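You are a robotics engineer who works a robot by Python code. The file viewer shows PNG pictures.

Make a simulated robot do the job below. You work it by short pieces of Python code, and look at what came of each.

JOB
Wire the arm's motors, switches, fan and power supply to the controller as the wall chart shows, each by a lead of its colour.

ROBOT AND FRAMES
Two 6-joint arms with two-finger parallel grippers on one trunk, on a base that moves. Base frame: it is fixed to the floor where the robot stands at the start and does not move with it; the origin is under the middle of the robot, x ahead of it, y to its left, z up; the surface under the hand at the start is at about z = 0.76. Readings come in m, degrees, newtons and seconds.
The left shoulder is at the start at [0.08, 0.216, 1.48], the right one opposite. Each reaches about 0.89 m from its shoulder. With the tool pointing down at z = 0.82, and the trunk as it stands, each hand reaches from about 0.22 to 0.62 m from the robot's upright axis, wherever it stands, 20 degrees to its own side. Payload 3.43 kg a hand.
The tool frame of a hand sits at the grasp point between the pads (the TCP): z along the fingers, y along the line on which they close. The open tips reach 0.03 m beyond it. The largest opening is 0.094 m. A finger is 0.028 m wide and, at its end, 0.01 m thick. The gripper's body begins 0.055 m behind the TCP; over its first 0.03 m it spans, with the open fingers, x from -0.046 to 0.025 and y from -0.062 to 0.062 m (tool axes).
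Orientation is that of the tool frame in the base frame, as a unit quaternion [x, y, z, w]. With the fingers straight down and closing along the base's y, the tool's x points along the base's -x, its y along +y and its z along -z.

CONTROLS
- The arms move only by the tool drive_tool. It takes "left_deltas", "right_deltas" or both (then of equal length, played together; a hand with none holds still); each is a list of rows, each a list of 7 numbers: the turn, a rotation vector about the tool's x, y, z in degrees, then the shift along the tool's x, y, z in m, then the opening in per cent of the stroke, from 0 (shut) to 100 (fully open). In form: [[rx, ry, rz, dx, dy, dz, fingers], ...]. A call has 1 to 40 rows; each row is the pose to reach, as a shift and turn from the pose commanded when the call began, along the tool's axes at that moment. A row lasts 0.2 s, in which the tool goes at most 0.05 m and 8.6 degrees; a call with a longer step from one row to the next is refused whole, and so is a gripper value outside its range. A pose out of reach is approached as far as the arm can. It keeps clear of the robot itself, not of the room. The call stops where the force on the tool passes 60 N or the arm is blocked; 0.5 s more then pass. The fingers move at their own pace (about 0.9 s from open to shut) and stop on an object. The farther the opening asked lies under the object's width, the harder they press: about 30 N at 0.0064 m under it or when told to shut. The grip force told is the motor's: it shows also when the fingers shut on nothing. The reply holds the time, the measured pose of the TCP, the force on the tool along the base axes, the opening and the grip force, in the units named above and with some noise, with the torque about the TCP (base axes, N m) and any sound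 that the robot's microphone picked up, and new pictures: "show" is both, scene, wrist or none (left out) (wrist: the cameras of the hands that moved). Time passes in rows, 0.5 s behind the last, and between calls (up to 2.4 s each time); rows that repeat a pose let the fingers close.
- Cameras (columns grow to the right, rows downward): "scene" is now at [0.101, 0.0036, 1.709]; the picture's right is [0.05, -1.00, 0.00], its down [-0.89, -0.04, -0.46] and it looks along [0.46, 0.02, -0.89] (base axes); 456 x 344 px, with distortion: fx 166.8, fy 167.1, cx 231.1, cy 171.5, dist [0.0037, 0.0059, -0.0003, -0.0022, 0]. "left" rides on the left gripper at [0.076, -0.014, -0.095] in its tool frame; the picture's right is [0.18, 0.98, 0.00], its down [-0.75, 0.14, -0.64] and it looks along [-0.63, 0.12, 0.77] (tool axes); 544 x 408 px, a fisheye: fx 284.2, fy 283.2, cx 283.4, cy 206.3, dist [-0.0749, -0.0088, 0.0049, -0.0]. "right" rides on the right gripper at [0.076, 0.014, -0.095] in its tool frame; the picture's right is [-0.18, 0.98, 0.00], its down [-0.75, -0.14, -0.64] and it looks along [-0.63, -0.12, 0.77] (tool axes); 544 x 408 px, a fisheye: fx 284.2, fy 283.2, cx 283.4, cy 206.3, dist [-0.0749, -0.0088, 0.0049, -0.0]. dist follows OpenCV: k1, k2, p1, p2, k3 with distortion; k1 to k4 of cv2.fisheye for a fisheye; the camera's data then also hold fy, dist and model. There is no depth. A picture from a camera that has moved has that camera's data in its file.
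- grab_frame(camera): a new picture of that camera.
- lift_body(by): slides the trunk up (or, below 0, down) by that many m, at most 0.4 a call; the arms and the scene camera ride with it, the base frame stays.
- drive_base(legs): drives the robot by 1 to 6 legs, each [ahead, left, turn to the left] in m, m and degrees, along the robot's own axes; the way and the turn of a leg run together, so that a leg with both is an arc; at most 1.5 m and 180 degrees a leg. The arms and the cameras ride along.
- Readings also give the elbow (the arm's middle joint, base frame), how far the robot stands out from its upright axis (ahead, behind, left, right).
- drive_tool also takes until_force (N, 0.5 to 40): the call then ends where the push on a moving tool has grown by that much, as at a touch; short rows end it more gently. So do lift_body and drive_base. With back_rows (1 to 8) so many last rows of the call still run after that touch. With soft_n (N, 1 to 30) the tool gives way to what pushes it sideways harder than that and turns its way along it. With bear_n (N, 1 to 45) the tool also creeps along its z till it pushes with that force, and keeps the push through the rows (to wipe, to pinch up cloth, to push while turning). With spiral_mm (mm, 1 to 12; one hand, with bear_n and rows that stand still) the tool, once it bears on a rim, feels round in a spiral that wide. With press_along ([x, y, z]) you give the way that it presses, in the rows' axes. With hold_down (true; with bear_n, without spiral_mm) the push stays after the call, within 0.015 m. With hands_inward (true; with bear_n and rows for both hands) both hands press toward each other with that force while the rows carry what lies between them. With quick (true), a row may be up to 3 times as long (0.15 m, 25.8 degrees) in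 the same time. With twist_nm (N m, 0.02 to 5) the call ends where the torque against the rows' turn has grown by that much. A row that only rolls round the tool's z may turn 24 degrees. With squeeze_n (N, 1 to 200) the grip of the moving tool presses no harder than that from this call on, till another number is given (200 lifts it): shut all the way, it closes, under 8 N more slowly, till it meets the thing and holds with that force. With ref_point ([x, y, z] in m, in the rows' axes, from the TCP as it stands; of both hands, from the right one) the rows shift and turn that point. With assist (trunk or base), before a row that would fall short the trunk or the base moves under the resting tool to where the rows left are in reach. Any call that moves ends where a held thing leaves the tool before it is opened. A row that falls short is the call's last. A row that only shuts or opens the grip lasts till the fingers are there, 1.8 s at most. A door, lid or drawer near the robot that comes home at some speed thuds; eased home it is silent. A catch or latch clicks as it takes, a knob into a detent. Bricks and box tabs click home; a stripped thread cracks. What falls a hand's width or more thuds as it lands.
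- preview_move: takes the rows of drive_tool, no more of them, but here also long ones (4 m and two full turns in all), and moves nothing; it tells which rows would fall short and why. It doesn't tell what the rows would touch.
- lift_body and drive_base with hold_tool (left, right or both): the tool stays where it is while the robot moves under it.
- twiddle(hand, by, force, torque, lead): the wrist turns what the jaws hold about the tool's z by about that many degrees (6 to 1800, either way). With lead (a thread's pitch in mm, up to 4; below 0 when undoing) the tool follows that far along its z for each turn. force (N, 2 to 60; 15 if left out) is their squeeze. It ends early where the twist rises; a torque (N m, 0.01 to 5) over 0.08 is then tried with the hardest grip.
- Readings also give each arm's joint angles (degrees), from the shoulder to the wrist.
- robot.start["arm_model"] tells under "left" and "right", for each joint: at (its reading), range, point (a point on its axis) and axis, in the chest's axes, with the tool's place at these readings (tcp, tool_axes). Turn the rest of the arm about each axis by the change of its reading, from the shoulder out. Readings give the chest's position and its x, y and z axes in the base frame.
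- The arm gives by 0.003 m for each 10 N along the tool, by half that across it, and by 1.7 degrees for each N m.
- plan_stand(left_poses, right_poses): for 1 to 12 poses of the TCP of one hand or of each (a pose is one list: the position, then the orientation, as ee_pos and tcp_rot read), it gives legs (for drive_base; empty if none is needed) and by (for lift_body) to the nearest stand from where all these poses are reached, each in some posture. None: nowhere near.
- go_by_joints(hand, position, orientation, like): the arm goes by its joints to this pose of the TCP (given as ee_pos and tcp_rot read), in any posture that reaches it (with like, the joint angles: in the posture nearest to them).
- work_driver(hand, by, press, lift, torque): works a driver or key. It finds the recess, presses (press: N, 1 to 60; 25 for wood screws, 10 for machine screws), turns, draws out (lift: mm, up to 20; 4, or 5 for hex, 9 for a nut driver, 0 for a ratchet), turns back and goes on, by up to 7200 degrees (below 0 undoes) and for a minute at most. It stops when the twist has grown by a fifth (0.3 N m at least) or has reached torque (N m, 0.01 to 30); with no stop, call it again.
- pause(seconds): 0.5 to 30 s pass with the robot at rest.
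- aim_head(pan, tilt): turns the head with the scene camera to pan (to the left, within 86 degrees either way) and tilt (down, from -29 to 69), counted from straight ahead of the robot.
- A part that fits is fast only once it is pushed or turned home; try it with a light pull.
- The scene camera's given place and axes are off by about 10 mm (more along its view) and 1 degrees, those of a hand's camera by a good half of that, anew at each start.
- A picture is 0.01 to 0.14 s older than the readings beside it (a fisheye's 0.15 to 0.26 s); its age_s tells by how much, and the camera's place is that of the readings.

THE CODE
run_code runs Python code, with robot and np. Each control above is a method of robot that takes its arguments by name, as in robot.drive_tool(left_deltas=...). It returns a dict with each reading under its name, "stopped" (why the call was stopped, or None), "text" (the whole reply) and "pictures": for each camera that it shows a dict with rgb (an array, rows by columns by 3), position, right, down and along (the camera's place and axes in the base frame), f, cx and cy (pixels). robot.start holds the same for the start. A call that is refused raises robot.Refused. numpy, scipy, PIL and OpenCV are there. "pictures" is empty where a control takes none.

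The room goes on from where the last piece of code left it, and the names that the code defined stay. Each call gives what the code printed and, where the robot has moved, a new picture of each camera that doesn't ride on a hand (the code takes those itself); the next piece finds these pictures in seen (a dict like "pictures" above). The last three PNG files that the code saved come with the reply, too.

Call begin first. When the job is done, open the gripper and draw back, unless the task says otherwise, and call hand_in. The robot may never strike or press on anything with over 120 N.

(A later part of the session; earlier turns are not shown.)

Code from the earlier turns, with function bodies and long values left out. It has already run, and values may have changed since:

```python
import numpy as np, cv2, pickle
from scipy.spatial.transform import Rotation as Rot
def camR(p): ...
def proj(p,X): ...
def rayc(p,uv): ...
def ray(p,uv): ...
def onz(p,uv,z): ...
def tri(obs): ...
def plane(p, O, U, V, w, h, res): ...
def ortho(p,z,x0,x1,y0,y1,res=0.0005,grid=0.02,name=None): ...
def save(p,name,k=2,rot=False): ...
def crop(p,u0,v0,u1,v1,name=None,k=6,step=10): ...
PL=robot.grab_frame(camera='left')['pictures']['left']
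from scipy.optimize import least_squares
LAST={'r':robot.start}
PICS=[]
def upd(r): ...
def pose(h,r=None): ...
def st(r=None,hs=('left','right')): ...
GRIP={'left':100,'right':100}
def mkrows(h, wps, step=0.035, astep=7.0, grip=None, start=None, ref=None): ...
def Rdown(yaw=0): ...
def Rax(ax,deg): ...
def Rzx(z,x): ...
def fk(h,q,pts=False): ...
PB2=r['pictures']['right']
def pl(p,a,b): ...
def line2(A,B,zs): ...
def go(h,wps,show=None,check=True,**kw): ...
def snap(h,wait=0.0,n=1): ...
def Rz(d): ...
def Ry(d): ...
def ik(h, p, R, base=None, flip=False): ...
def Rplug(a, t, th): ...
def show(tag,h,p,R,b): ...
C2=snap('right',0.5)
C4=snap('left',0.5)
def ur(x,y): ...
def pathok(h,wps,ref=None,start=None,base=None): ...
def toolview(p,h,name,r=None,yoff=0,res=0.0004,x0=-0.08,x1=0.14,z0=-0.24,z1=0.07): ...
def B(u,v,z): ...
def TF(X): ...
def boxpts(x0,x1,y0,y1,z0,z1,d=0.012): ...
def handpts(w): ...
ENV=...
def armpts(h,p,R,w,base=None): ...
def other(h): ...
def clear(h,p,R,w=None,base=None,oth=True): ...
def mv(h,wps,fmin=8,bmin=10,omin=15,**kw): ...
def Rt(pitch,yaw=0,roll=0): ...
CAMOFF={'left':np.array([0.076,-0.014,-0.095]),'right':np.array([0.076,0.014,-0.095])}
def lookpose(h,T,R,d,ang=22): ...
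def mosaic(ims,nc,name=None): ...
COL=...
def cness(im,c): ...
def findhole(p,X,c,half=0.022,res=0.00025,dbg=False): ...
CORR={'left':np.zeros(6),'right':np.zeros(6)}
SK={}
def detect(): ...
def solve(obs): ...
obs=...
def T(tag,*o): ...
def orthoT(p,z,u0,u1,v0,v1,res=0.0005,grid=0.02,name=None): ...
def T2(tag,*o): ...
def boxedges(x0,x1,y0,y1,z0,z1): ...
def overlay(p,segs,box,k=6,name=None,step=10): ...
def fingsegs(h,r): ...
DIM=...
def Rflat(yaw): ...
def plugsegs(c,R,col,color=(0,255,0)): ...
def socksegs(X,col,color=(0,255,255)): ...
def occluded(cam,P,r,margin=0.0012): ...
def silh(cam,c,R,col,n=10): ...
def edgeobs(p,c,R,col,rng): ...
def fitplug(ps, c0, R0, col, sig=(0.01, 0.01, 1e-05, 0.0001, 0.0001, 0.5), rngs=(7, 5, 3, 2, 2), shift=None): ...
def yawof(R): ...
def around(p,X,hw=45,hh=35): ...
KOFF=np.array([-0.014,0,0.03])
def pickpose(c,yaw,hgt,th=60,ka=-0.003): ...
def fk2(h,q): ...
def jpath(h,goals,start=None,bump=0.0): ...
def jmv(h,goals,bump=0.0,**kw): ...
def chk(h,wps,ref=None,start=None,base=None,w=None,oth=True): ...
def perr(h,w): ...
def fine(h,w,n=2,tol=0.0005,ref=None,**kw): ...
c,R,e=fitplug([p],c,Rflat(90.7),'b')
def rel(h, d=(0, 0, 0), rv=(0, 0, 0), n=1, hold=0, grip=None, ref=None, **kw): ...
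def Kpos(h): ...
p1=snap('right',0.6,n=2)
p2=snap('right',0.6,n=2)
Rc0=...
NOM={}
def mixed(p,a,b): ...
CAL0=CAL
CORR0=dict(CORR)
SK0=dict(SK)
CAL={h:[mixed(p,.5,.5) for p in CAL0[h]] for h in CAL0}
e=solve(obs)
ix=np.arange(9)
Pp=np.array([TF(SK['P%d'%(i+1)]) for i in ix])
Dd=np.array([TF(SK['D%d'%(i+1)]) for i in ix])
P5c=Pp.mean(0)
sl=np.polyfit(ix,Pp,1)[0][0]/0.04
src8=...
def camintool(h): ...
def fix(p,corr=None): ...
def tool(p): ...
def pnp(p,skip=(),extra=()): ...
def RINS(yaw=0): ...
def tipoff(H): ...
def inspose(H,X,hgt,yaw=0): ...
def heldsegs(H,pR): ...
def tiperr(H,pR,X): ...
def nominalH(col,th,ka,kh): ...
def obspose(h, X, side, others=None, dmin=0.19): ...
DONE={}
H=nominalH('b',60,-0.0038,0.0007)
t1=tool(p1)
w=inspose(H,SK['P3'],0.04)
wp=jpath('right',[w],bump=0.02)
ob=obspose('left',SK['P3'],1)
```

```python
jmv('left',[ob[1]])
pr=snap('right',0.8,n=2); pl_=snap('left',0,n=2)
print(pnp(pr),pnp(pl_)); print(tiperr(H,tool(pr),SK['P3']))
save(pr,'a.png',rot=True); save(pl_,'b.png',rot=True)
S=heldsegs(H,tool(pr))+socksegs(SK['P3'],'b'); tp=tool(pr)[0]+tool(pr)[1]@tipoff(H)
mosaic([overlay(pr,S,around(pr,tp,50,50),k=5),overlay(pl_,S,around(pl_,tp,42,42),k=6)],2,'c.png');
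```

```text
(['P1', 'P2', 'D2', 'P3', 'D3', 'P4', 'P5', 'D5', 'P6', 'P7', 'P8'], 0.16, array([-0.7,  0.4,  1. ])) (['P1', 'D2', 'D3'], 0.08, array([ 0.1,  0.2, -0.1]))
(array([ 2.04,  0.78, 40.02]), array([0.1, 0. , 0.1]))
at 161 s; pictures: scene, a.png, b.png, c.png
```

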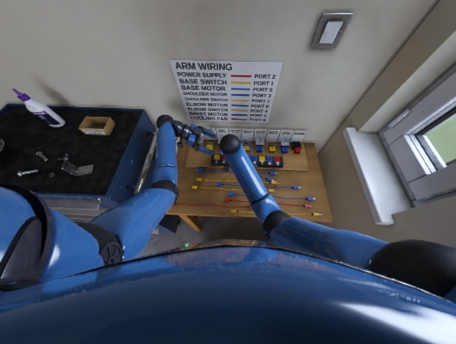

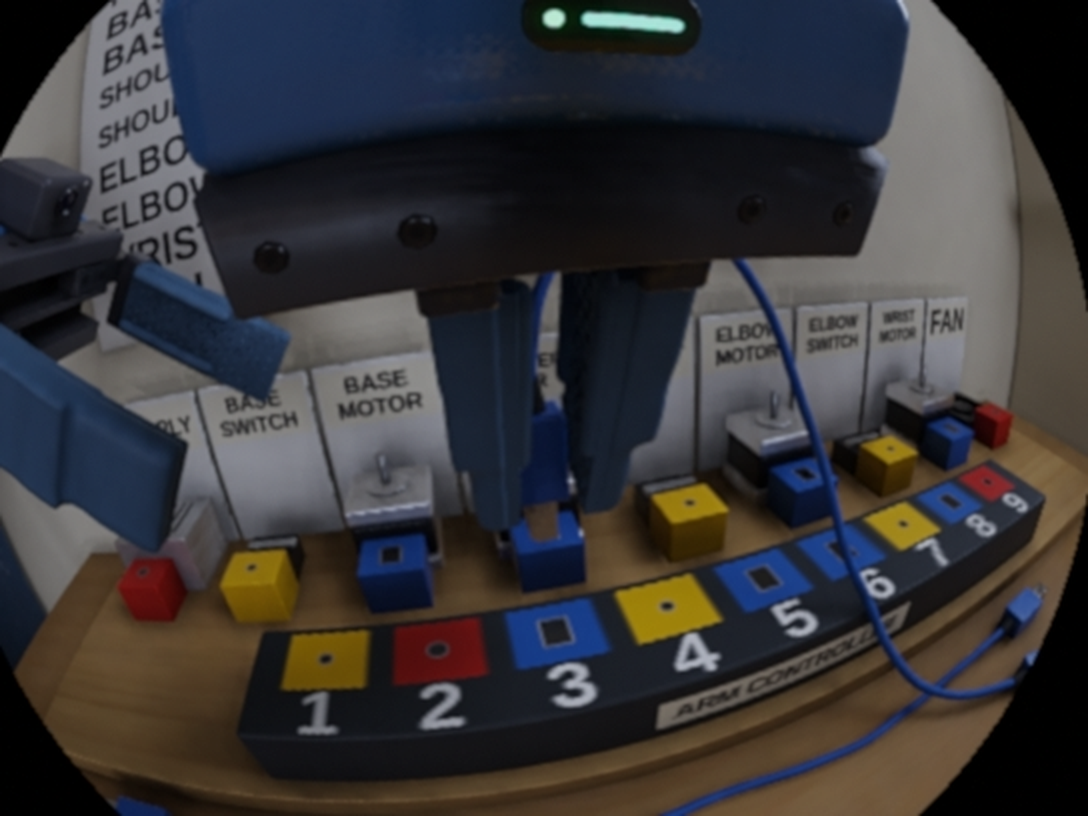

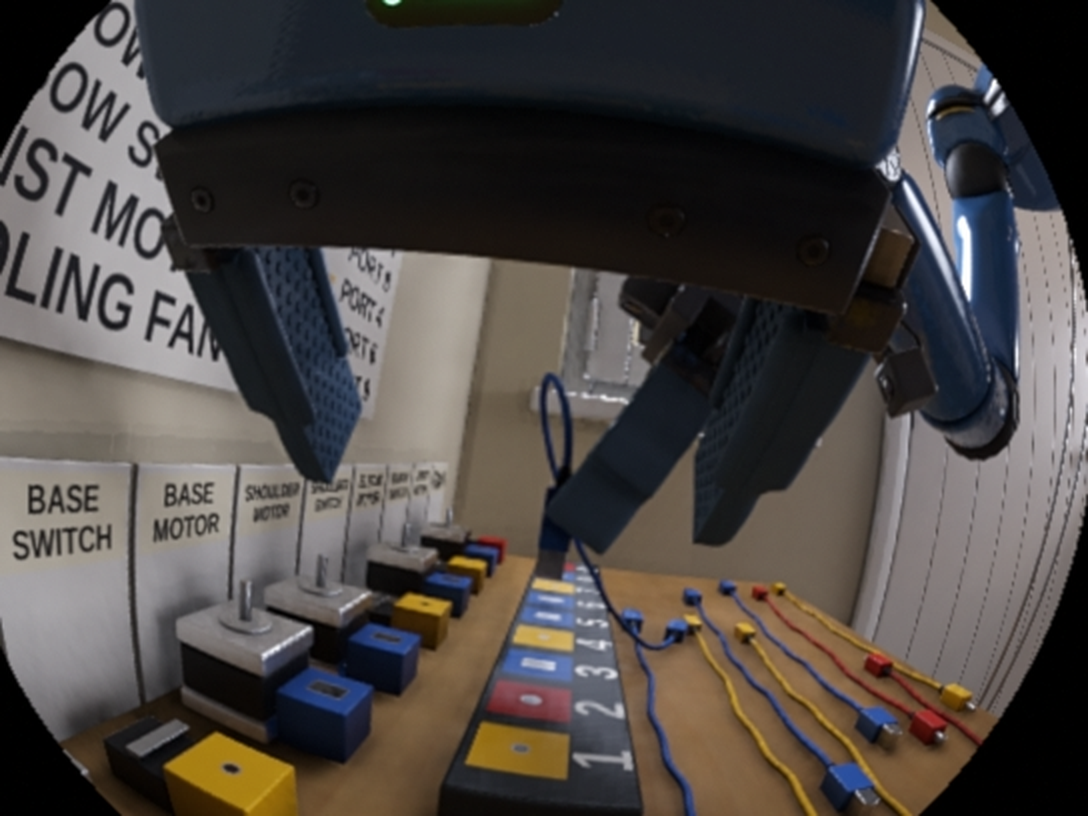

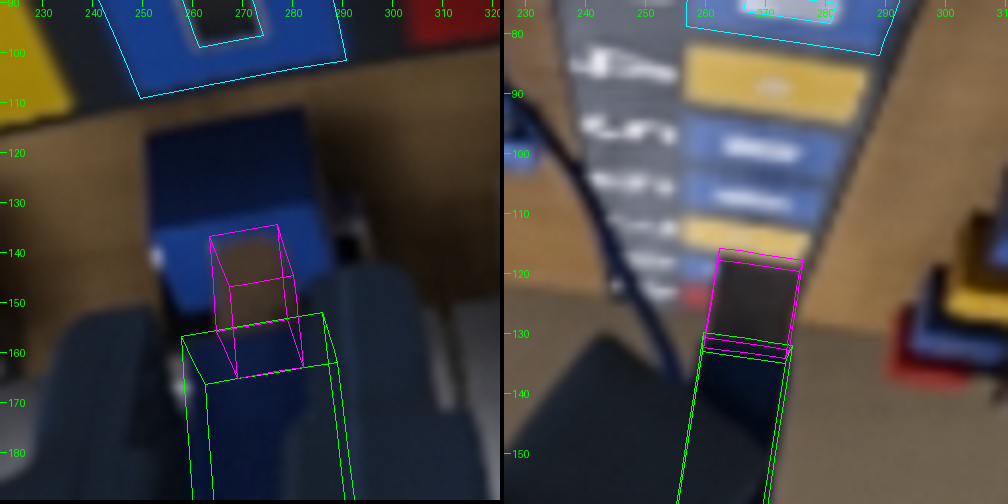

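```python
def servo(h,H,k,hgt,obs=True,tol=0.25,nmax=3,p=None):
    for i in range(nmax+1):
        if p is None:
            p=snap(h,0.5,n=2)
        info=pnp(p); e,a=tiperr(H,tool(p),SK[k]); print('err',e,a,info)
        if (max(abs(e[0]),abs(e[1]))<tol and abs(e[2]-hgt*1000)<1.0 and np.abs(a).max()<0.7) or i==nmax: break
        d=-(e/1000-[0,0,hgt]); n=max(1,int(np.ceil(np.linalg.norm(d)/0.008)))
        kw={'until_force':5} if d[2]<-0.003 else {}
        r=rel(h,d,rv=-a if np.abs(a).max()>0.3 else (0,0,0),n=n,ref=tipoff(H),**kw); p=None
        if r['stopped']: p=snap(h,0.5,n=2);pnp(p);break
    return p
def both(h,H,k,p,name='a.png',obs=True):
    S=heldsegs(H,tool(p))+socksegs(SK[k],COL[k]); tp=tool(p)[0]+tool(p)[1]@tipoff(H)
    b=around(p,tp,45,40); ims=[overlay(p,S,b,k=5,step=0)[::-1,::-1],overlay(p,[],b,k=5,step=0)[::-1,::-1]]
    if obs:
        o=snap(other(h),0,n=2); print('obs',pnp(o)); b=around(o,tp,32,28)
        ims+=[overlay(o,S,b,k=7,step=0)[::-1,::-1],overlay(o,[],b,k=7,step=0)[::-1,::-1]]
    mosaic(ims,2,name)
p=servo('right',H,'P3',0.003,p=pr)
both('right',H,'P3',p)
```

```text
err [ 2.04  0.78 40.02] [0.1 0.  0.1] (['P1', 'P2', 'D2', 'P3', 'D3', 'P4', 'P5', 'D5', 'P6', 'P7', 'P8'], 0.16, array([-0.7,  0.4,  1. ]))
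err [0.27 1.39 1.78] [0.1 0.  0. ] (['P1', 'P2', 'P4', 'P5'], 0.09, array([-0.1,  0.2, -0.1]))
err [-0.51 -0.72  3.23] [0.1 0.  0.1] (['P1', 'P2', 'P4', 'P5'], 0.1, array([-0.5,  0.4,  0.2]))
err [-0.23  0.48  2.98] [0.1 0.  0.1] (['P1', 'P2', 'P4', 'P5'], 0.09, array([-0.8,  0.4,  0.2]))
obs (['P1', 'D2', 'D3'], 0.06, array([ 0. ,  0.2, -0.1]))
at 166 s; pictures: scene, a.png
```

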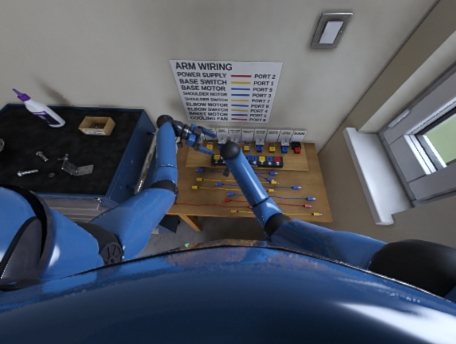

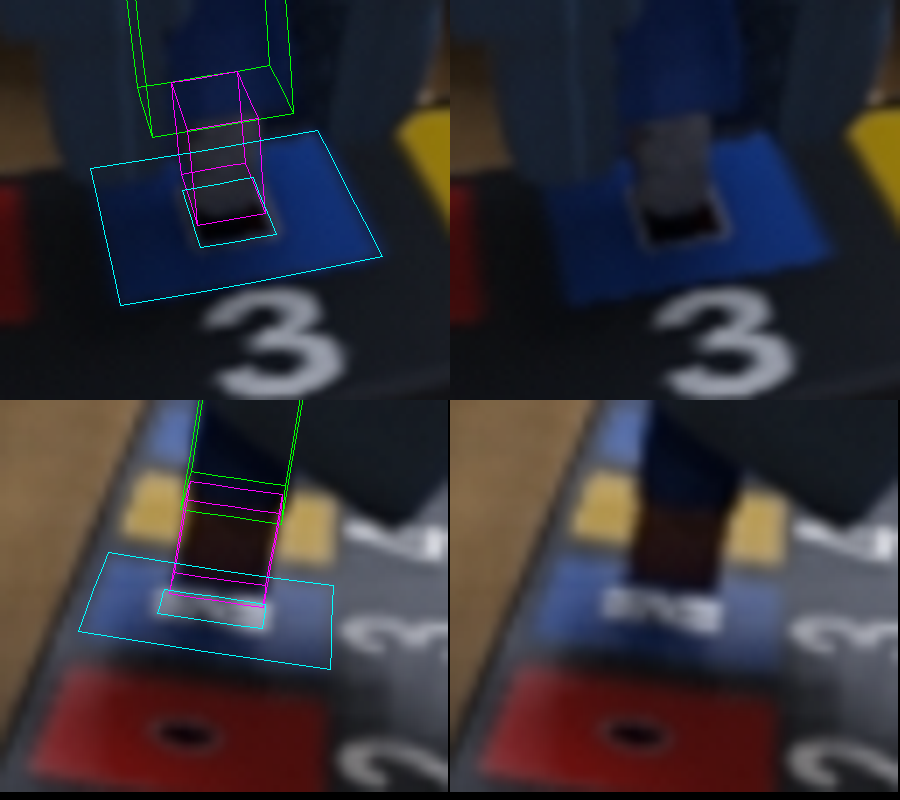

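```python
def tipz(h,H,k): return tiperr(H,pose(h),SK[k])[0]
r=rel('right',(0.0001,-0.0002,-0.018),n=12,until_force=8)
print(r['text'][-400:]); print(tipz('right',H,'P3'),r['right_wrist_force'],r['right_torque'],list(r.keys())[-6:])
p=snap('right',0.6,n=2); print(pnp(p),tiperr(H,tool(p),SK['P3']),LAST['r']['right_wrist_force'])
both('right',H,'P3',p)
```

```text
STOPPED stopped in row 12 (right hand): the force on the tool changed by as much as was asked; the commanded pose now lies on the row's line, as far along as the tool got
obot x, y, heading: [0.1225, -0.0524, 3.8]
stands out: [0.666, 0.402, 0.378, 0.353]
chest position: [0.1208, -0.0521, 1.3093]
chest axes: [[0.9979, 0.0641, -0.0001], [-0.0641, 0.9979, 0.0], [0.0001, 0.0, 1.0]]
head pan, tilt: [2.9, 62.5]
stopped in row 12 (right hand): the force on the tool changed by as much as was asked; the commanded pose now lies on the row's line, as far along as the tool got
[ 0.   -0.42 -8.19] [2.5, -0.5, 1.8] [-0.01, -0.06, -0.02] ['stands out', 'chest position', 'chest axes', 'head pan, tilt', 'stopped in row 12 (right hand)', 'pictures']
(['P1', 'P4'], 0.04, array([-0.1,  0.1, -0.2])) (array([ 0.2 , -0.36, -9.29]), array([ 0.2, -0.4,  0.1])) [2.2, -0.5, 1.5]
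obs (['P1', 'D2', 'D3'], 0.08, array([ 0.2,  0.2, -0.3]))
at 169 s; pictures: scene, a.png
```

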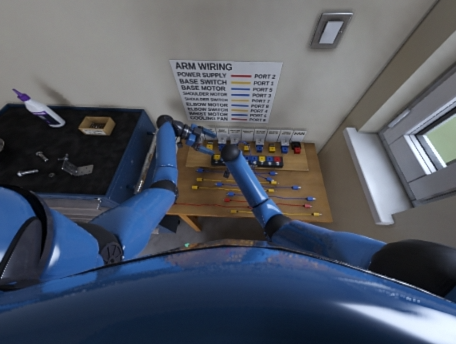

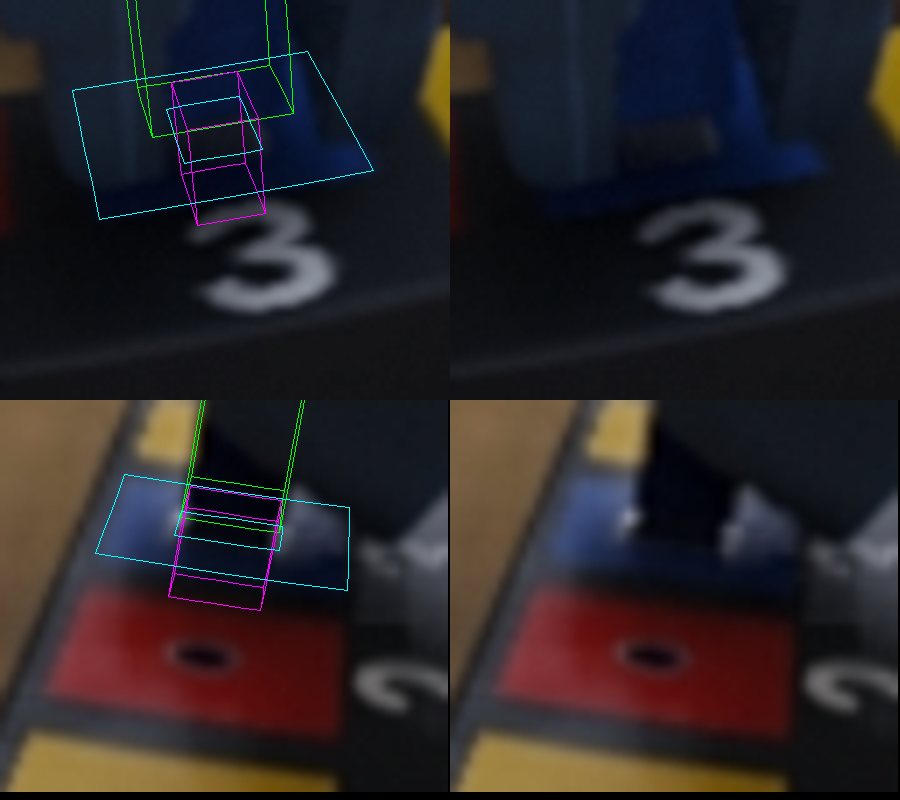

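```python
def extra(r):
    std=('clock','left_','right_','left joints','right joints','trunk','robot x','stands','chest','head')
    return [l for l in r['text'].split('\n') if not l.startswith(std)]
def press(h,F,n=10,**kw):
    p,R=pose(h)
    r=upd(robot.drive_tool(**{h+'_deltas':[[0,0,0,0,0,0,GRIP[h]]]*n},bear_n=F,press_along=[float(a) for a in R.T@[0,0,-1]],**kw))
    print('press',F,r[h+'_wrist_force'],r[h+'_torque'],r[h+'_gripper_width'],extra(r)); return r
r=press('right',18); print(tipz('right',H,'P3'))
p=snap('right',0.5,n=2); print(pnp(p),tiperr(H,tool(p),SK['P3']),LAST['r']['right_wrist_force'],extra(LAST['r']))
both('right',H,'P3',p)
```

```text
press 18 [1.6, -3.5, 17.7] [-0.14, -0.29, -0.02] 0.0147 ['heard: snap']
[  0.1   -0.82 -14.97]
[] (array([  0.7 ,  -0.11, -15.22]), array([ 0.1, -1.3, -0.1])) [1.2, -3.3, 18.3] []
obs (['P1', 'D2', 'D3'], 0.11, array([ 0.7,  0.6, -0.4]))
at 172 s; pictures: scene, a.png
```

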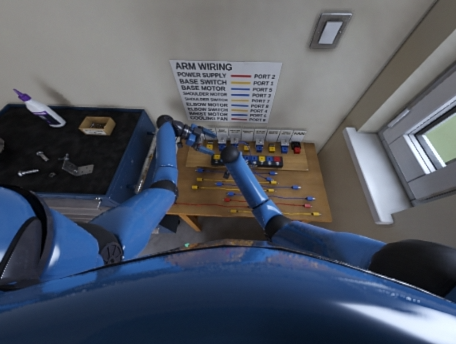

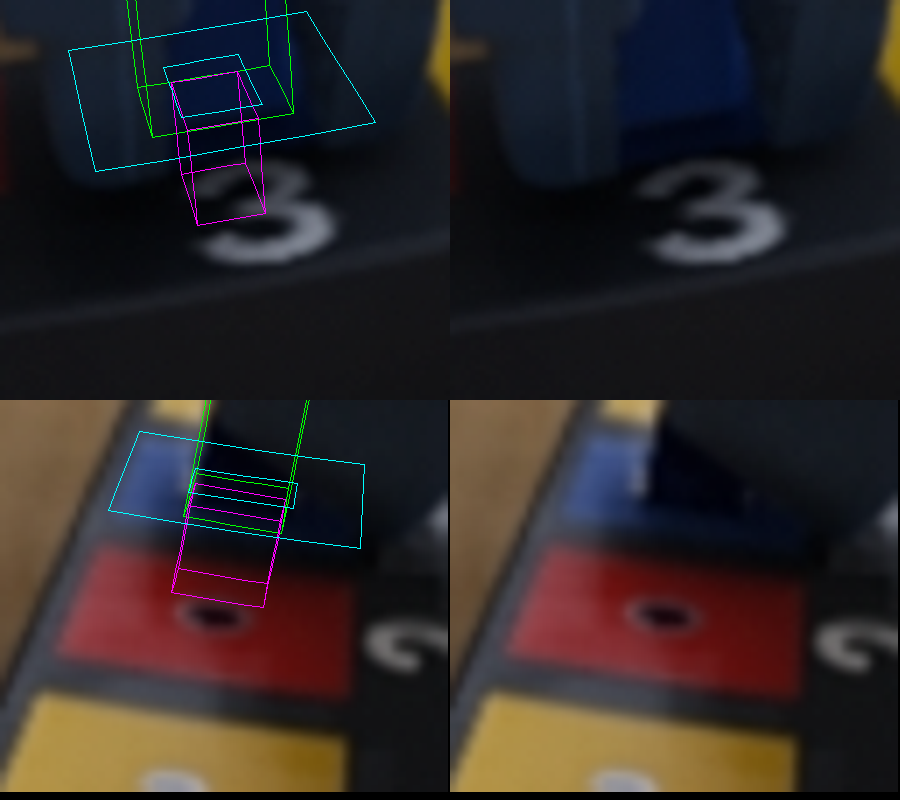

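```python
def force(h,t=0.6):
    r=upd(robot.pause(seconds=t)); return TF(r[h+'_wrist_force'])
def unload(h,target=0.0,nmax=5):
    for i in range(nmax):
        F=force(h); print('F',F.round(1),(TF(pose(h)[0])*1000).round(1),extra(LAST['r']))
        if abs(F[2]-target)<1.2 and np.abs(F[:2]).max()<2.5: break
        d=(F-[0,0,target])*np.array([0.00012,0.00012,0.00021]); 
        r=rel(h,np.clip(d,-0.004,0.004),n=2)
        if extra(r): print(extra(r))
unload('right'); print(tipz('right',H,'P3'))
unload('right',-3.0,3); print(tipz('right',H,'P3'))
unload('right',0.5,3)
r=rel('right',grip=26,hold=3); print(r['right_gripper_width'],r['right_wrist_force'],extra(r))
pp,RR=pose('right'); d=TF(-RR[:,2])*0.05
r=rel('right',d,n=6,until_force=6); print(extra(r))
DONE['P3']='B2'
pr=snap('right',0.5); pl_=snap('left')
save(pr,'a.png',rot=True); save(pl_,'b.png',rot=True)
```

```text
F [-0.9 -2.7 17.9] [684.1 -21.1 835.2] []
F [ 1.2 -0.1 11.5] [684.4 -21.3 835.3] []
F [ 2.6 -0.6  9.2] [684.5 -21.2 835.4] []
F [2.7 1.5 3.2] [683.9 -20.5 836.2] []
F [2.7 0.7 3.2] [684.  -20.4 836.2] []
[ -0.74   0.13 -14.34]
F [0.3 0.1 3.2] [684.1 -20.3 836.2] []
F [-1.4  0.2 -3.4] [684.5 -20.3 836.5] []
[ -0.86   0.14 -14.28]
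F [-1.3 -0.  -4.7] [684.5 -20.3 836.5] []
F [-2.1  0.3 -4.1] [684.5 -20.3 836.5] []
F [ 3.3 -0.2  2.6] [683.9 -20.3 836.2] []
0.025 [0.1, 0.4, -0.3] []
[]
at 189 s; pictures: scene, a.png, b.png
```

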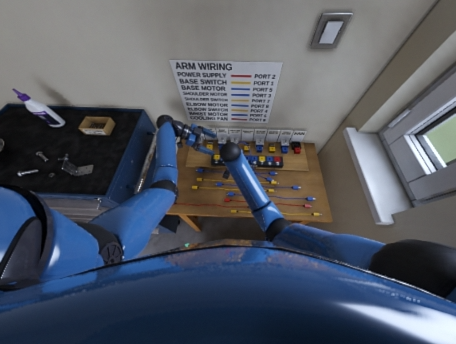

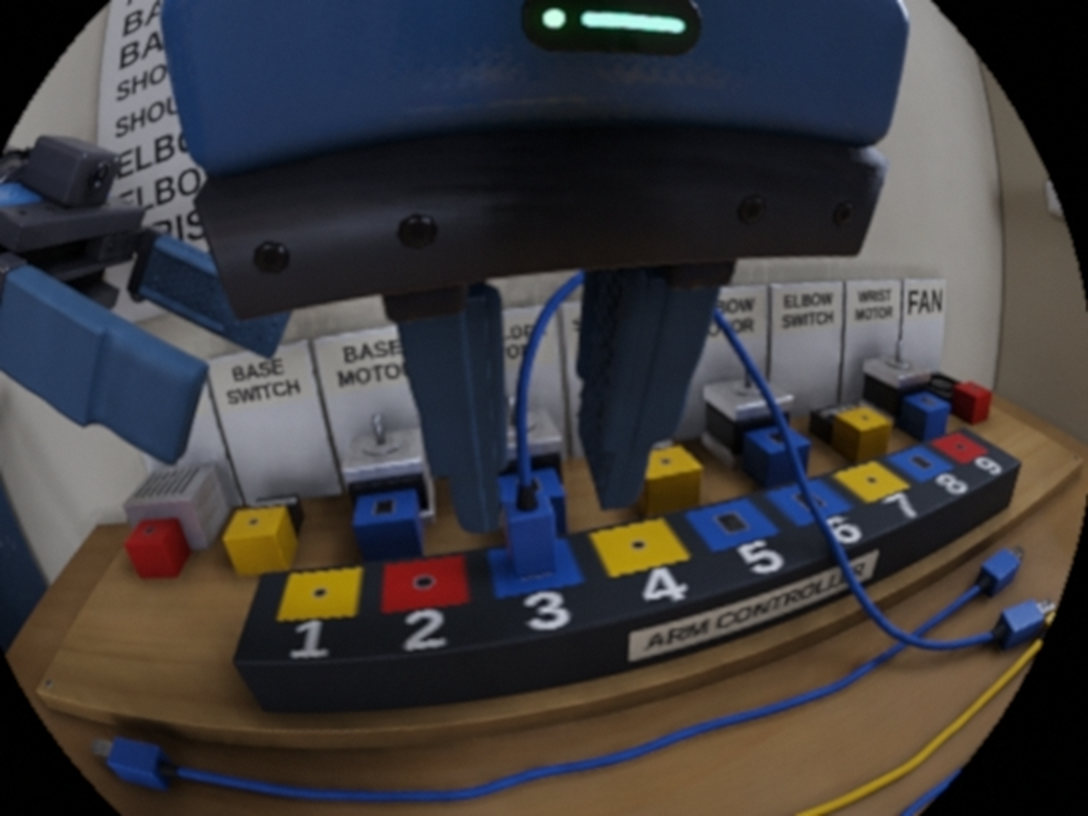

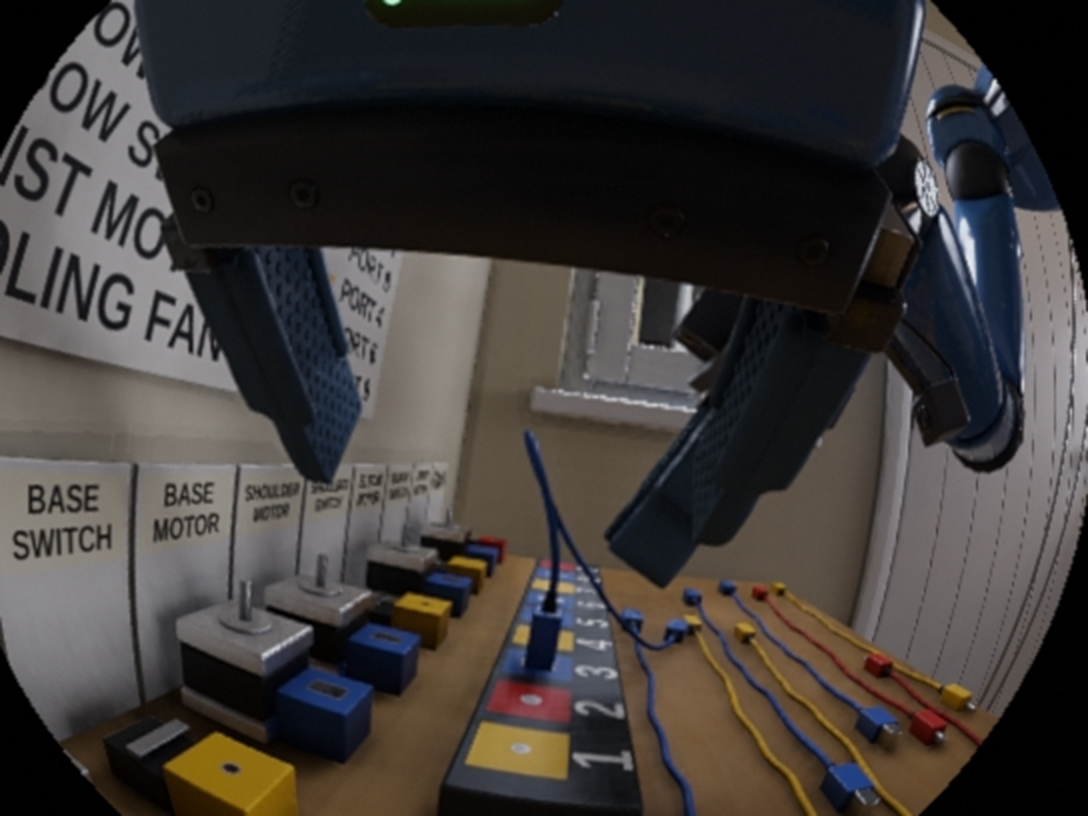

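```python
rel('right',(-0.06,0,0.03),n=4)
w=lookpose('right',B(0.60,-0.20,0.766),Rt(12,0),0.24); print(TF(w[0]))
jmv('right',[w],grip=100)
pr=snap('right',0.6,n=2); print(pnp(pr))
orthoT(pr,0.766,0.48,0.76,-0.40,0.02,res=0.0004,name='a.png')
cR,RR_,e=fitplug([pr],B(0.607,-0.178,0.766),Rflat(-90),'b',rngs=(12,8,5,3,2,2)); print(TF(cR)*1000,yawof(RR_),e)
overlay(pr,plugsegs(cR,RR_,'b'),around(pr,cR,50,35),k=5,name='b.png');
```

```text
[ 0.561 -0.197  0.888]
(['P6', 'P7', 'P8'], 0.04, array([0.1, 0.2, 0.1]))
[ 606.825 -181.743  766.   ] -113.87214784338501 (21, 0.02, 1.0)
at 193 s; pictures: scene, a.png, b.png
```

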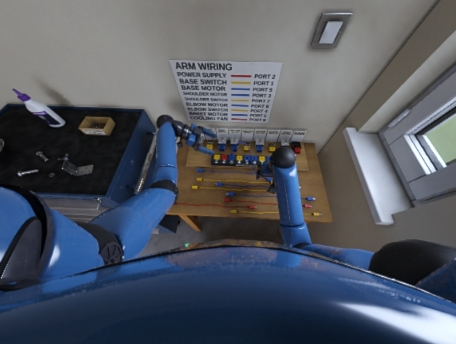

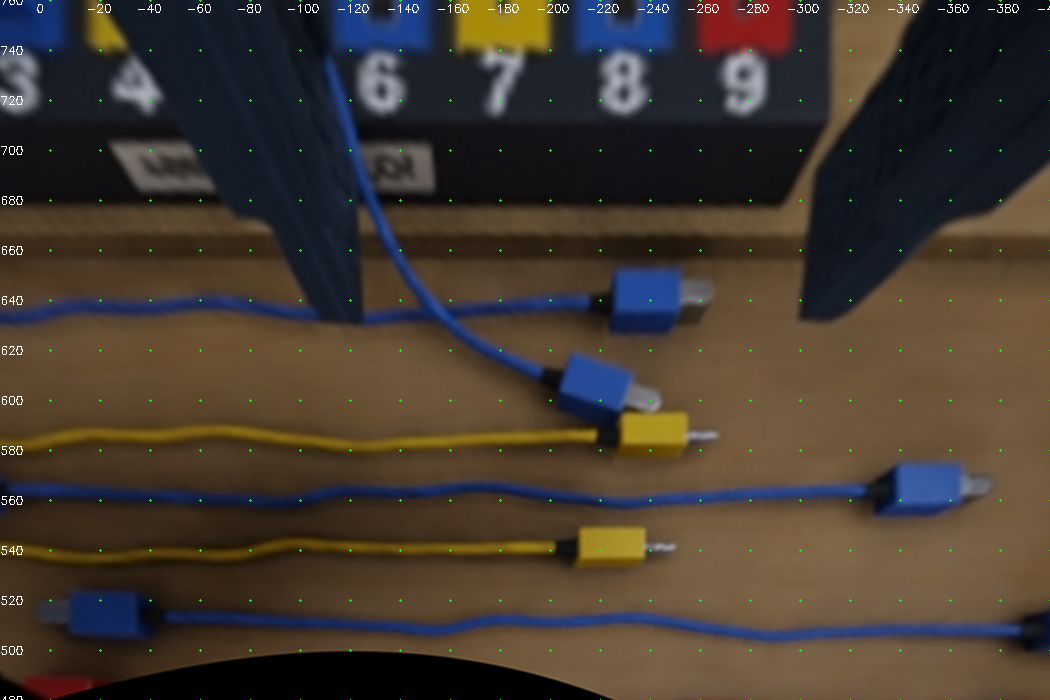

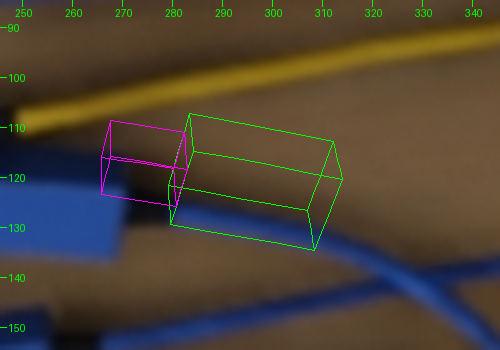

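```python
jmv('right',[(B(0.60,-0.38,0.95),Rt(30,0))])
def toppose(c,yaw,hgt,lean=0):
    # top-down grasp; tool heading yaw (camera behind), fingertips hgt over the table
    R=Rt(lean,yaw);K=np.array(c,float);K[2]=0.760+hgt
    return K-R@[0,0,0.03],R
cY=B(0.586,0.144,0.766)
wp=jpath('left',[toppose(cY,-90,0.08)])+[toppose(cY,-90,0.03)]
print(chk('left',wp,w=0.03))
mv('left',wp,grip=30)
p=snap('left',0.6,n=2)
c,R,e=fitplug([p],cY,Rflat(90),'y'); print(TF(c)*1000,yawof(R),e)
overlay(p,plugsegs(c,R,'y'),around(p,c,110,70),k=4,name='a.png');
```

```text
{'n': 12, 'joint': -3, 'fing': 28.0, 'fw': 'ctrl', 'body': 67, 'bw': 'handle', 'oth': 321}
Traceback (most recent call last):
  File "code39", line 10, in <module>
    mv('left',wp,grip=30)
    ~~^^^^^^^^^^^^^^^^^^^
RuntimeError: {'n': 12, 'joint': -3, 'fing': 24.8, 'fw': 'board', 'body': 67, 'bw': 'handle', 'oth': 321}
at 194 s; pictures: scene
```

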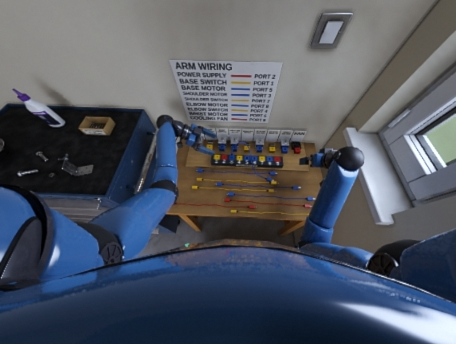

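```python
wp=jpath('left',[toppose(cY,-90,0.045)],bump=0.01)+[toppose(cY,-90,0.025)]
print(chk('left',wp,w=0.094))
mv('left',wp,grip=30)
p=snap('left',0.6,n=2)
c,R,e=fitplug([p],cY,Rflat(90),'y'); print(TF(c)*1000,yawof(R),e)
overlay(p,plugsegs(c,R,'y'),around(p,c,110,70),k=4,name='a.png');
```

```text
{'n': 10, 'joint': 3, 'fing': 14.1, 'fw': 'ctrl', 'body': 67, 'bw': 'handle', 'oth': 321}
[587.378 142.475 766.   ] 89.32343291279021 (60, 0.24, 0.7)
at 198 s; pictures: scene, a.png
```

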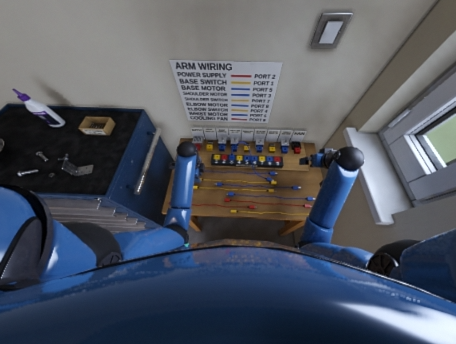

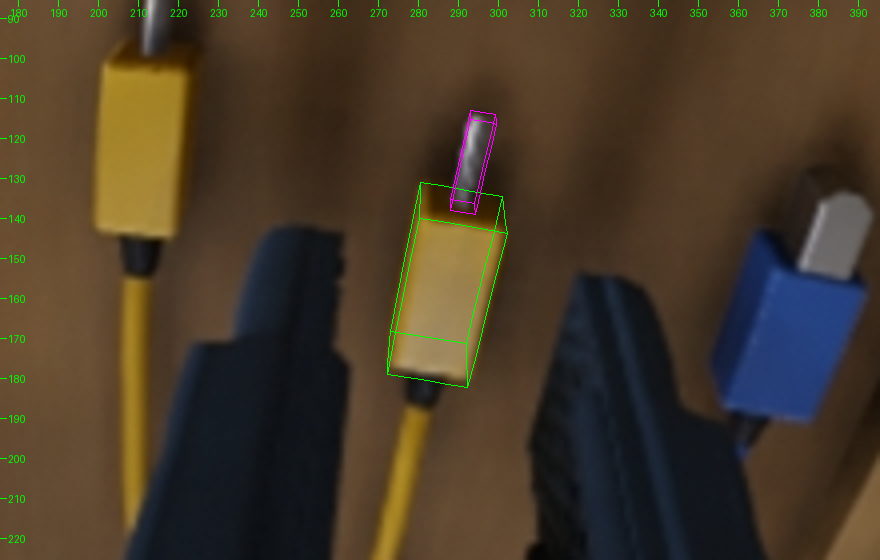

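```python
pk=[q for q in PICS if q['hand']=='left' and abs(pose('left',q['r'])[0][2]-1.06)<0.003][0]
T2('handle end',(pk,(782/2,222/2)),(C4,ur(42,284)))
T2('handle end',(pk,(782/2,222/2)),(PL,(718/2,497/2)))
T2('cab corner',(pk,(812/2,360/2)),(C4,ur(42,135)))
T2('handle front end',(p2,(170/2,60/2)),(PB2|{'hand':'right'},(230/2,183/2))) if False else None
```

```text
handle end [807.4 367.3 886.8] [(0.2, -1.4), (-0.1, 1.7)]
handle end [815.7 372.2 883.9] [(0.6, -0.0), (-0.6, 0.2)]
cab corner [869.8 428.8 966.7] [(-0.4, 1.0), (0.2, -1.1)]
at 198 s; pictures: none, as the robot has not moved
```

```python
ENV['handle']=(0.38,0.83,0.338,0.43,0.865,0.905);ENV['cab']=(0.25,0.88,0.41,1.2,0,0.975)
c=B(0.5868,0.143,0.766)
w=toppose(c,-90,0.003); print(chk('left',[w,toppose(c+B(0,0.08,0),-90,0.005)]))
go('left',[w],step=0.006,until_force=5)
r=rel('left',grip=0,hold=3); print(r['left_gripper_width'],r['left_wrist_force'])
rel('left',(0,0,0.002)); rel('left',(0,0.08,0),n=10); rel('left',(0,0,-0.002))
r=rel('left',grip=28,hold=2); rel('left',(0,0,0.035),n=3)
jmv('left',[(B(0.60,0.12,0.93),Rt(25,-20))],grip=28)
w=lookpose('right',B(0.60,-0.20,0.766),Rt(12,0),0.22)
jmv('right',[w],grip=100)
pr=snap('right',0.6,n=2); print(pnp(pr))
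orthoT(pr,0.766,0.52,0.70,-0.36,-0.06,res=0.0003,name='a.png')
cR,RR_,e=fitplug([pr],B(0.605,-0.218,0.766),Rflat(-108),'b',rngs=(12,8,5,3,2,2),sig=(0.01,0.01,1e-5,1e-4,0.1,0.5)); print(TF(cR)*1000,yawof(RR_),TF(RR_[:,0]),e)
```

```text
{'n': 4, 'joint': 10, 'fing': 3.0, 'fw': 'table', 'body': 15, 'bw': 'handle', 'oth': 321}
0.0108 [-0.6, 0.0, -0.2]
(['P6', 'P7', 'P8', 'P9'], 0.04, array([ 0.1,  0.2, -0.1]))
[ 603.293 -217.66   766.   ] -110.8793612833152 [-0.356 -0.934  0.015] (68, 0.04, 1.0)
at 212 s; pictures: scene, a.png
```

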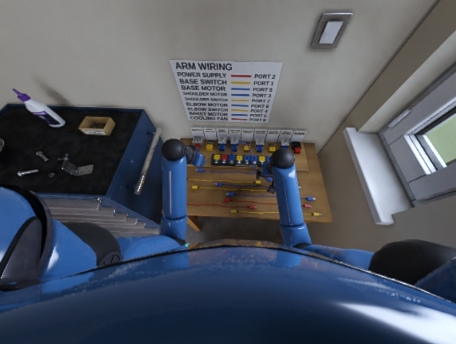

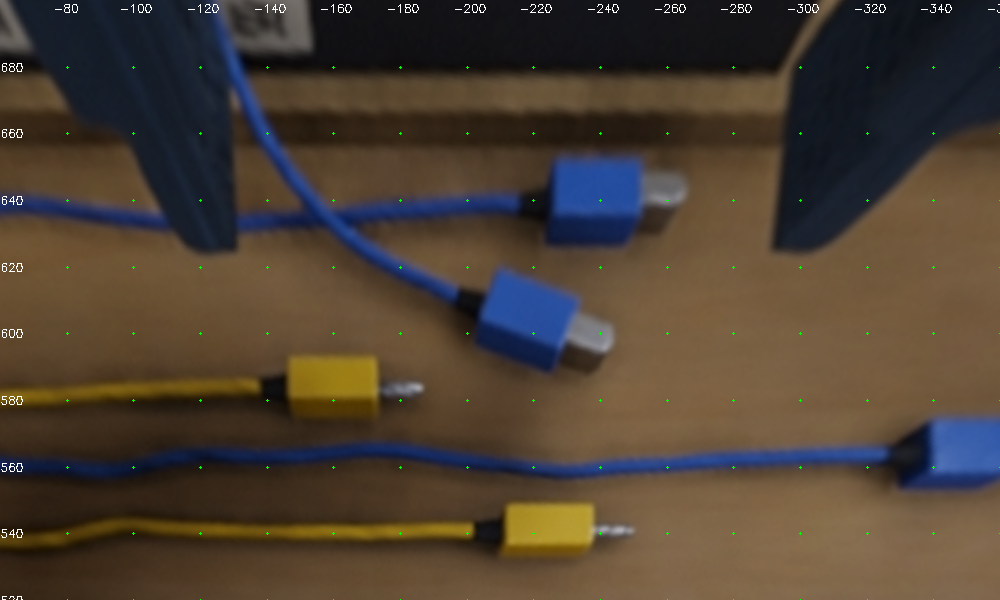

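```python
jmv('right',[(B(0.62,-0.42,0.97),Rt(30,0))])
cR0=B(0.6015,-0.2177,0.766)
wp=jpath('left',[pickpose(cR0+B(-0.04,0,0),-90,0.07)],bump=0.02)+[pickpose(cR0+B(-0.01,0,0),-90,0.03)]
print(chk('left',wp,w=0.034), clear('left',*pickpose(cR0,-90,0.0),w=0.034))
mv('left',wp,grip=35,bmin=5)
p=snap('left',0.6,n=2);print(pnp(p)); t=tool(p); print('K',TF(t[0]+t[1]@KOFF)*1000)
c,R,e=fitplug([p],cR,RR_,'b'); print(TF(c)*1000,yawof(R),e)
overlay(p,plugsegs(c,R,'b'),around(p,c,110,80),k=4,name='a.png'); save(snap('right'),'b.png',rot=True)
```

```text
{'n': 28, 'joint': 12, 'fing': 30.0, 'fw': 'table', 'body': 17, 'bw': 'ctrl', 'oth': 161} (np.float64(48.97594784527317), (np.float64(0.0), 'table'), (np.float64(0.0027871870788979125), 'board'), np.float64(0.19428803148629556))
(['D6', 'P7', 'D7', 'P8', 'D8', 'P9'], 0.04, array([ 0.1,  0.3, -0.1]))
K [ 592.497 -211.719  787.461]
[ 603.263 -217.75   766.001] -110.25899369062296 (39, 0.2, 1.0)
at 220 s; pictures: scene, a.png, b.png
```

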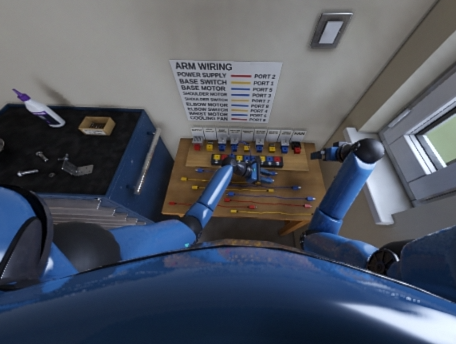

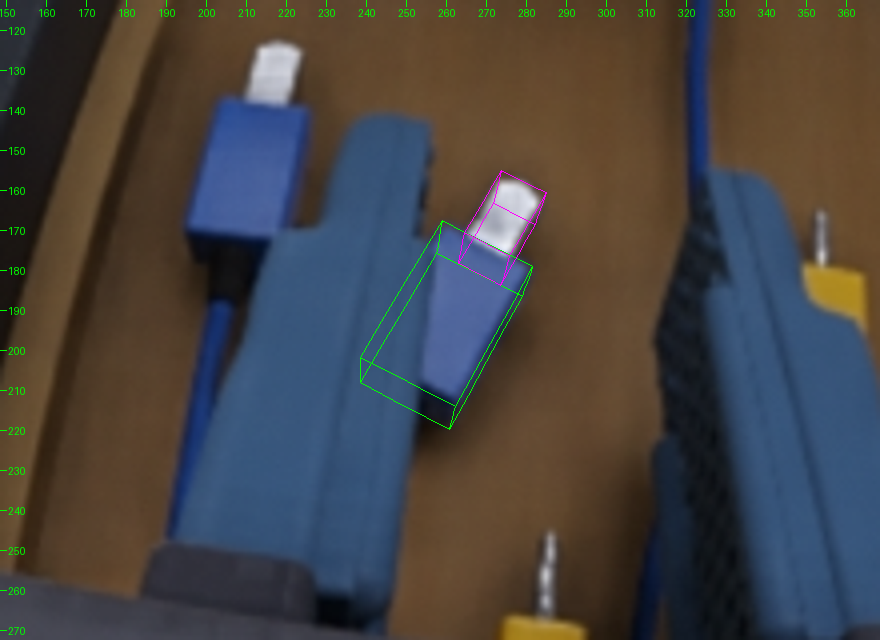

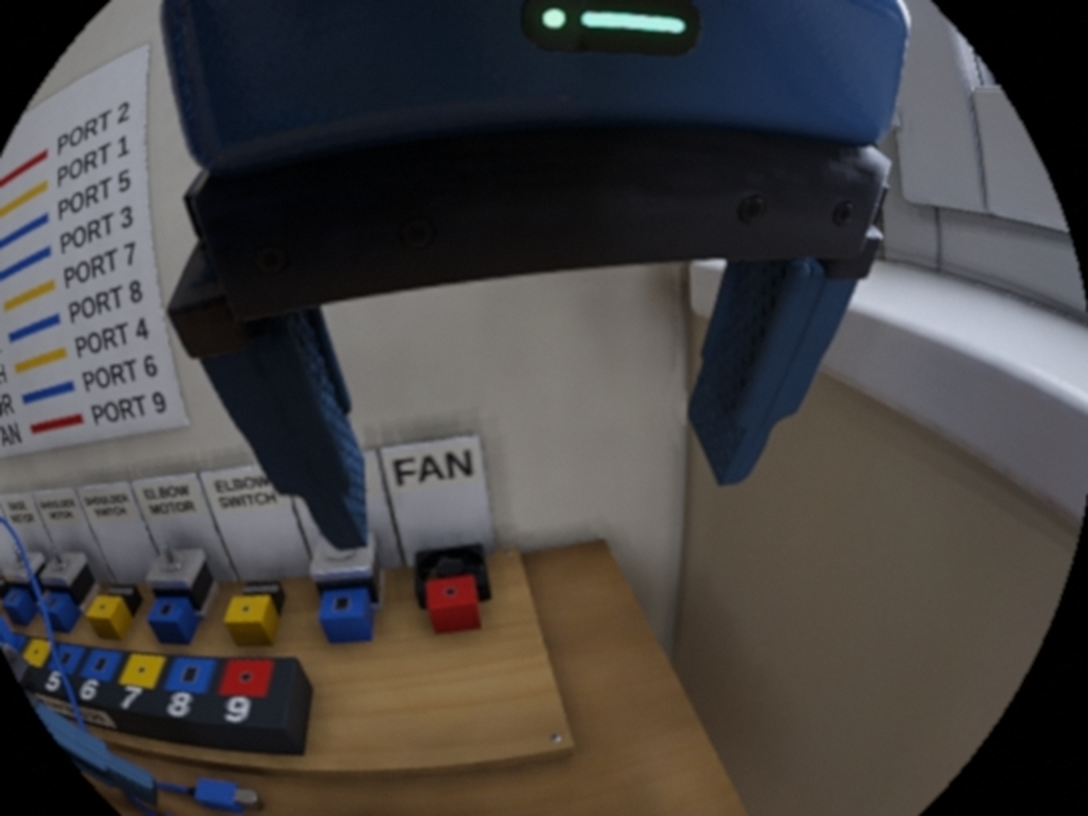

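```python
po=PICS[-1]
T('sill',(po,(692,262)),(C2,(1023,275))); T('sill lo',(po,(692,308)),(C2,(1025,308)))
def toolto(h,p,w,step=0.006,ref=KOFF,**kw):
    # move by the difference between the pose seen in picture p and the wanted pose w
    t=tool(p); d=TF(w[0]+w[1]@ref-t[0]-t[1]@ref); rv=np.degrees(TF(Rot.from_matrix(w[1]@t[1].T).as_rotvec()))
    n=max(1,int(np.ceil(np.linalg.norm(d)/step)),int(np.ceil(np.linalg.norm(rv)/4)))
    return rel(h,d,rv,n=n,ref=ref,**kw)
def Kof(p): t=tool(p); return (TF(t[0]+t[1]@KOFF)*1000).round(1)
r=toolto('left',p,pickpose(B(0.6015,-0.2177,0.766),-90,0.016),until_force=4)
p=snap('left',0.5,n=2);print(pnp(p),Kof(p))
c,R,e=fitplug([p],c,R,'b'); print(TF(c)*1000,yawof(R),e)
a=overlay(p,plugsegs(c,R,'b'),(200,120,350,240),k=4)
r=toolto('left',p,pickpose(B(0.6015,-0.2177,0.766),-90,0.004),step=0.004,until_force=4)
p=snap('left',0.5,n=2);print(pnp(p),Kof(p),LAST['r']['left_wrist_force'])
c,R,e=fitplug([p],c,R,'b'); print(TF(c)*1000,yawof(R),e)
mosaic([a,overlay(p,plugsegs(c,R,'b'),(200,120,350,240),k=4)],2,'a.png');
```

```text
sill [ 769.1 -531.   977.1] [(-0.1, -0.5), (0.1, 0.4)]
sill lo [ 769.5 -530.1  951.7] [(-0.2, -1.1), (0.2, 0.7)]
(['D6', 'P7', 'D7', 'P8', 'D8', 'P9'], 0.05, array([ 0.3,  0.3, -0.1])) [ 601.4 -216.6  777.5]
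[ 603.182 -217.749  766.002] -110.90660358068972 (53, 0.25, 1.0)
(['P7', 'D7', 'P8', 'P9'], 0.04, array([0.3, 0.4, 0. ])) [ 602.2 -214.2  764.2] [0.3, 0.2, 0.1]
[ 603.284 -217.73   766.001] -110.84163189181976 (56, 0.22, 0.95)
at 224 s; pictures: scene, a.png
```

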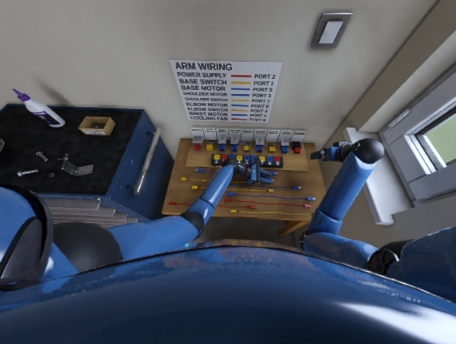

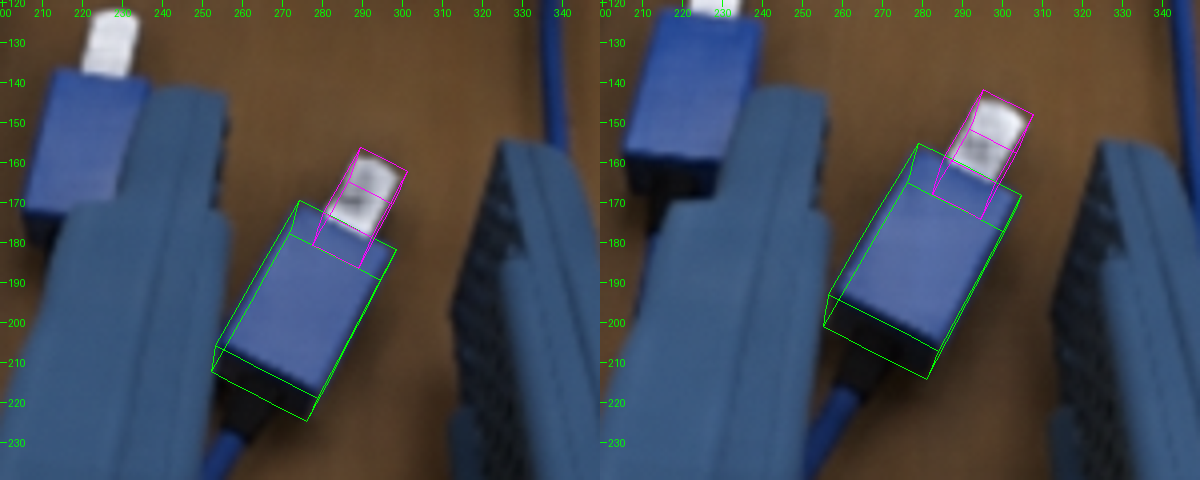

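```python
ENV['sill']=(-0.3,0.78,-0.9,-0.525,0.945,0.985);ENV['rwall']=(-0.5,1,-2,-0.57,0,3)
def touch(h,dmax=0.009):
    r=rel(h,(0,0,-dmax),n=int(dmax/0.001),until_force=2.5)
    p=snap(h,0.5,n=2);pnp(p);print('touch',Kof(p),LAST['r'][h+'_wrist_force']);return p
pt=touch('left')
r=rel('left',(0,0,0.0013),hold=1)
r=rel('left',grip=0,hold=5,squeeze_n=6); print(r['left_gripper_width'],r['left_gripper_force'],r['left_wrist_force'])
r=rel('left',grip=0,hold=3,squeeze_n=200); print(r['left_gripper_width'],r['left_gripper_force'],r['left_wrist_force'])
p=snap('left',0.5,n=2);print(pnp(p),Kof(p))
H=nominalH('b',60,-0.0035,0.0007)
mosaic([overlay(p,heldsegs(H,tool(p)),(235,125,335,225),k=5),overlay(p,[],(235,125,335,225),k=5)],2,'a.png');
```

```text
STOPPED stopped in row 7 (left hand): the force on the tool changed by as much as was asked; the commanded pose now lies on the row's line, as far along as the tool got
touch [ 601.8 -215.5  760.2] [-0.9, 0.3, 1.4]
0.0034 6.8 [0.1, 0.3, 1.0]
0.0034 7.1 [0.1, 1.5, 2.5]
(['P7', 'D7', 'P8', 'P9'], 0.04, array([0.1, 1.1, 0.2])) [ 601.7 -216.   760.7]
at 232 s; pictures: scene, a.png
```

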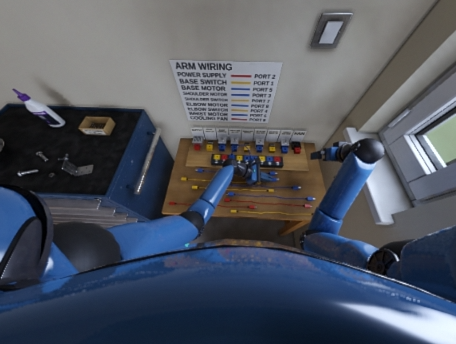

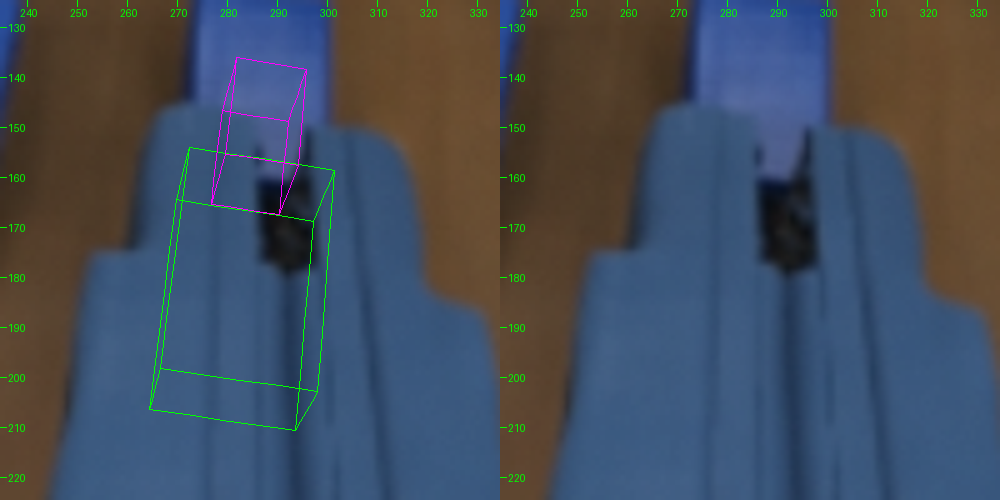

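```python
r=rel('left',grip=30,hold=3); r=rel('left',(0,-0.005,0.012),n=3)
p=snap('left',0.5,n=2);print(pnp(p),Kof(p))
c,R,e=fitplug([p],B(0.602,-0.236,0.766),Rflat(-90),'b',rngs=(12,8,5,3,2,2)); print(TF(c)*1000,yawof(R),e)
overlay(p,plugsegs(c,R,'b'),(190,90,370,230),k=5,name='a.png');
```

```text
(['P7', 'D7', 'P8', 'D8', 'P9'], 0.05, array([ 0.3,  0.7, -0. ])) [ 600.6 -221.3  773.2]
[ 606.545 -245.239  766.   ] -139.7516706328087 (13, 0.14, 1.0)
at 235 s; pictures: scene, a.png
```

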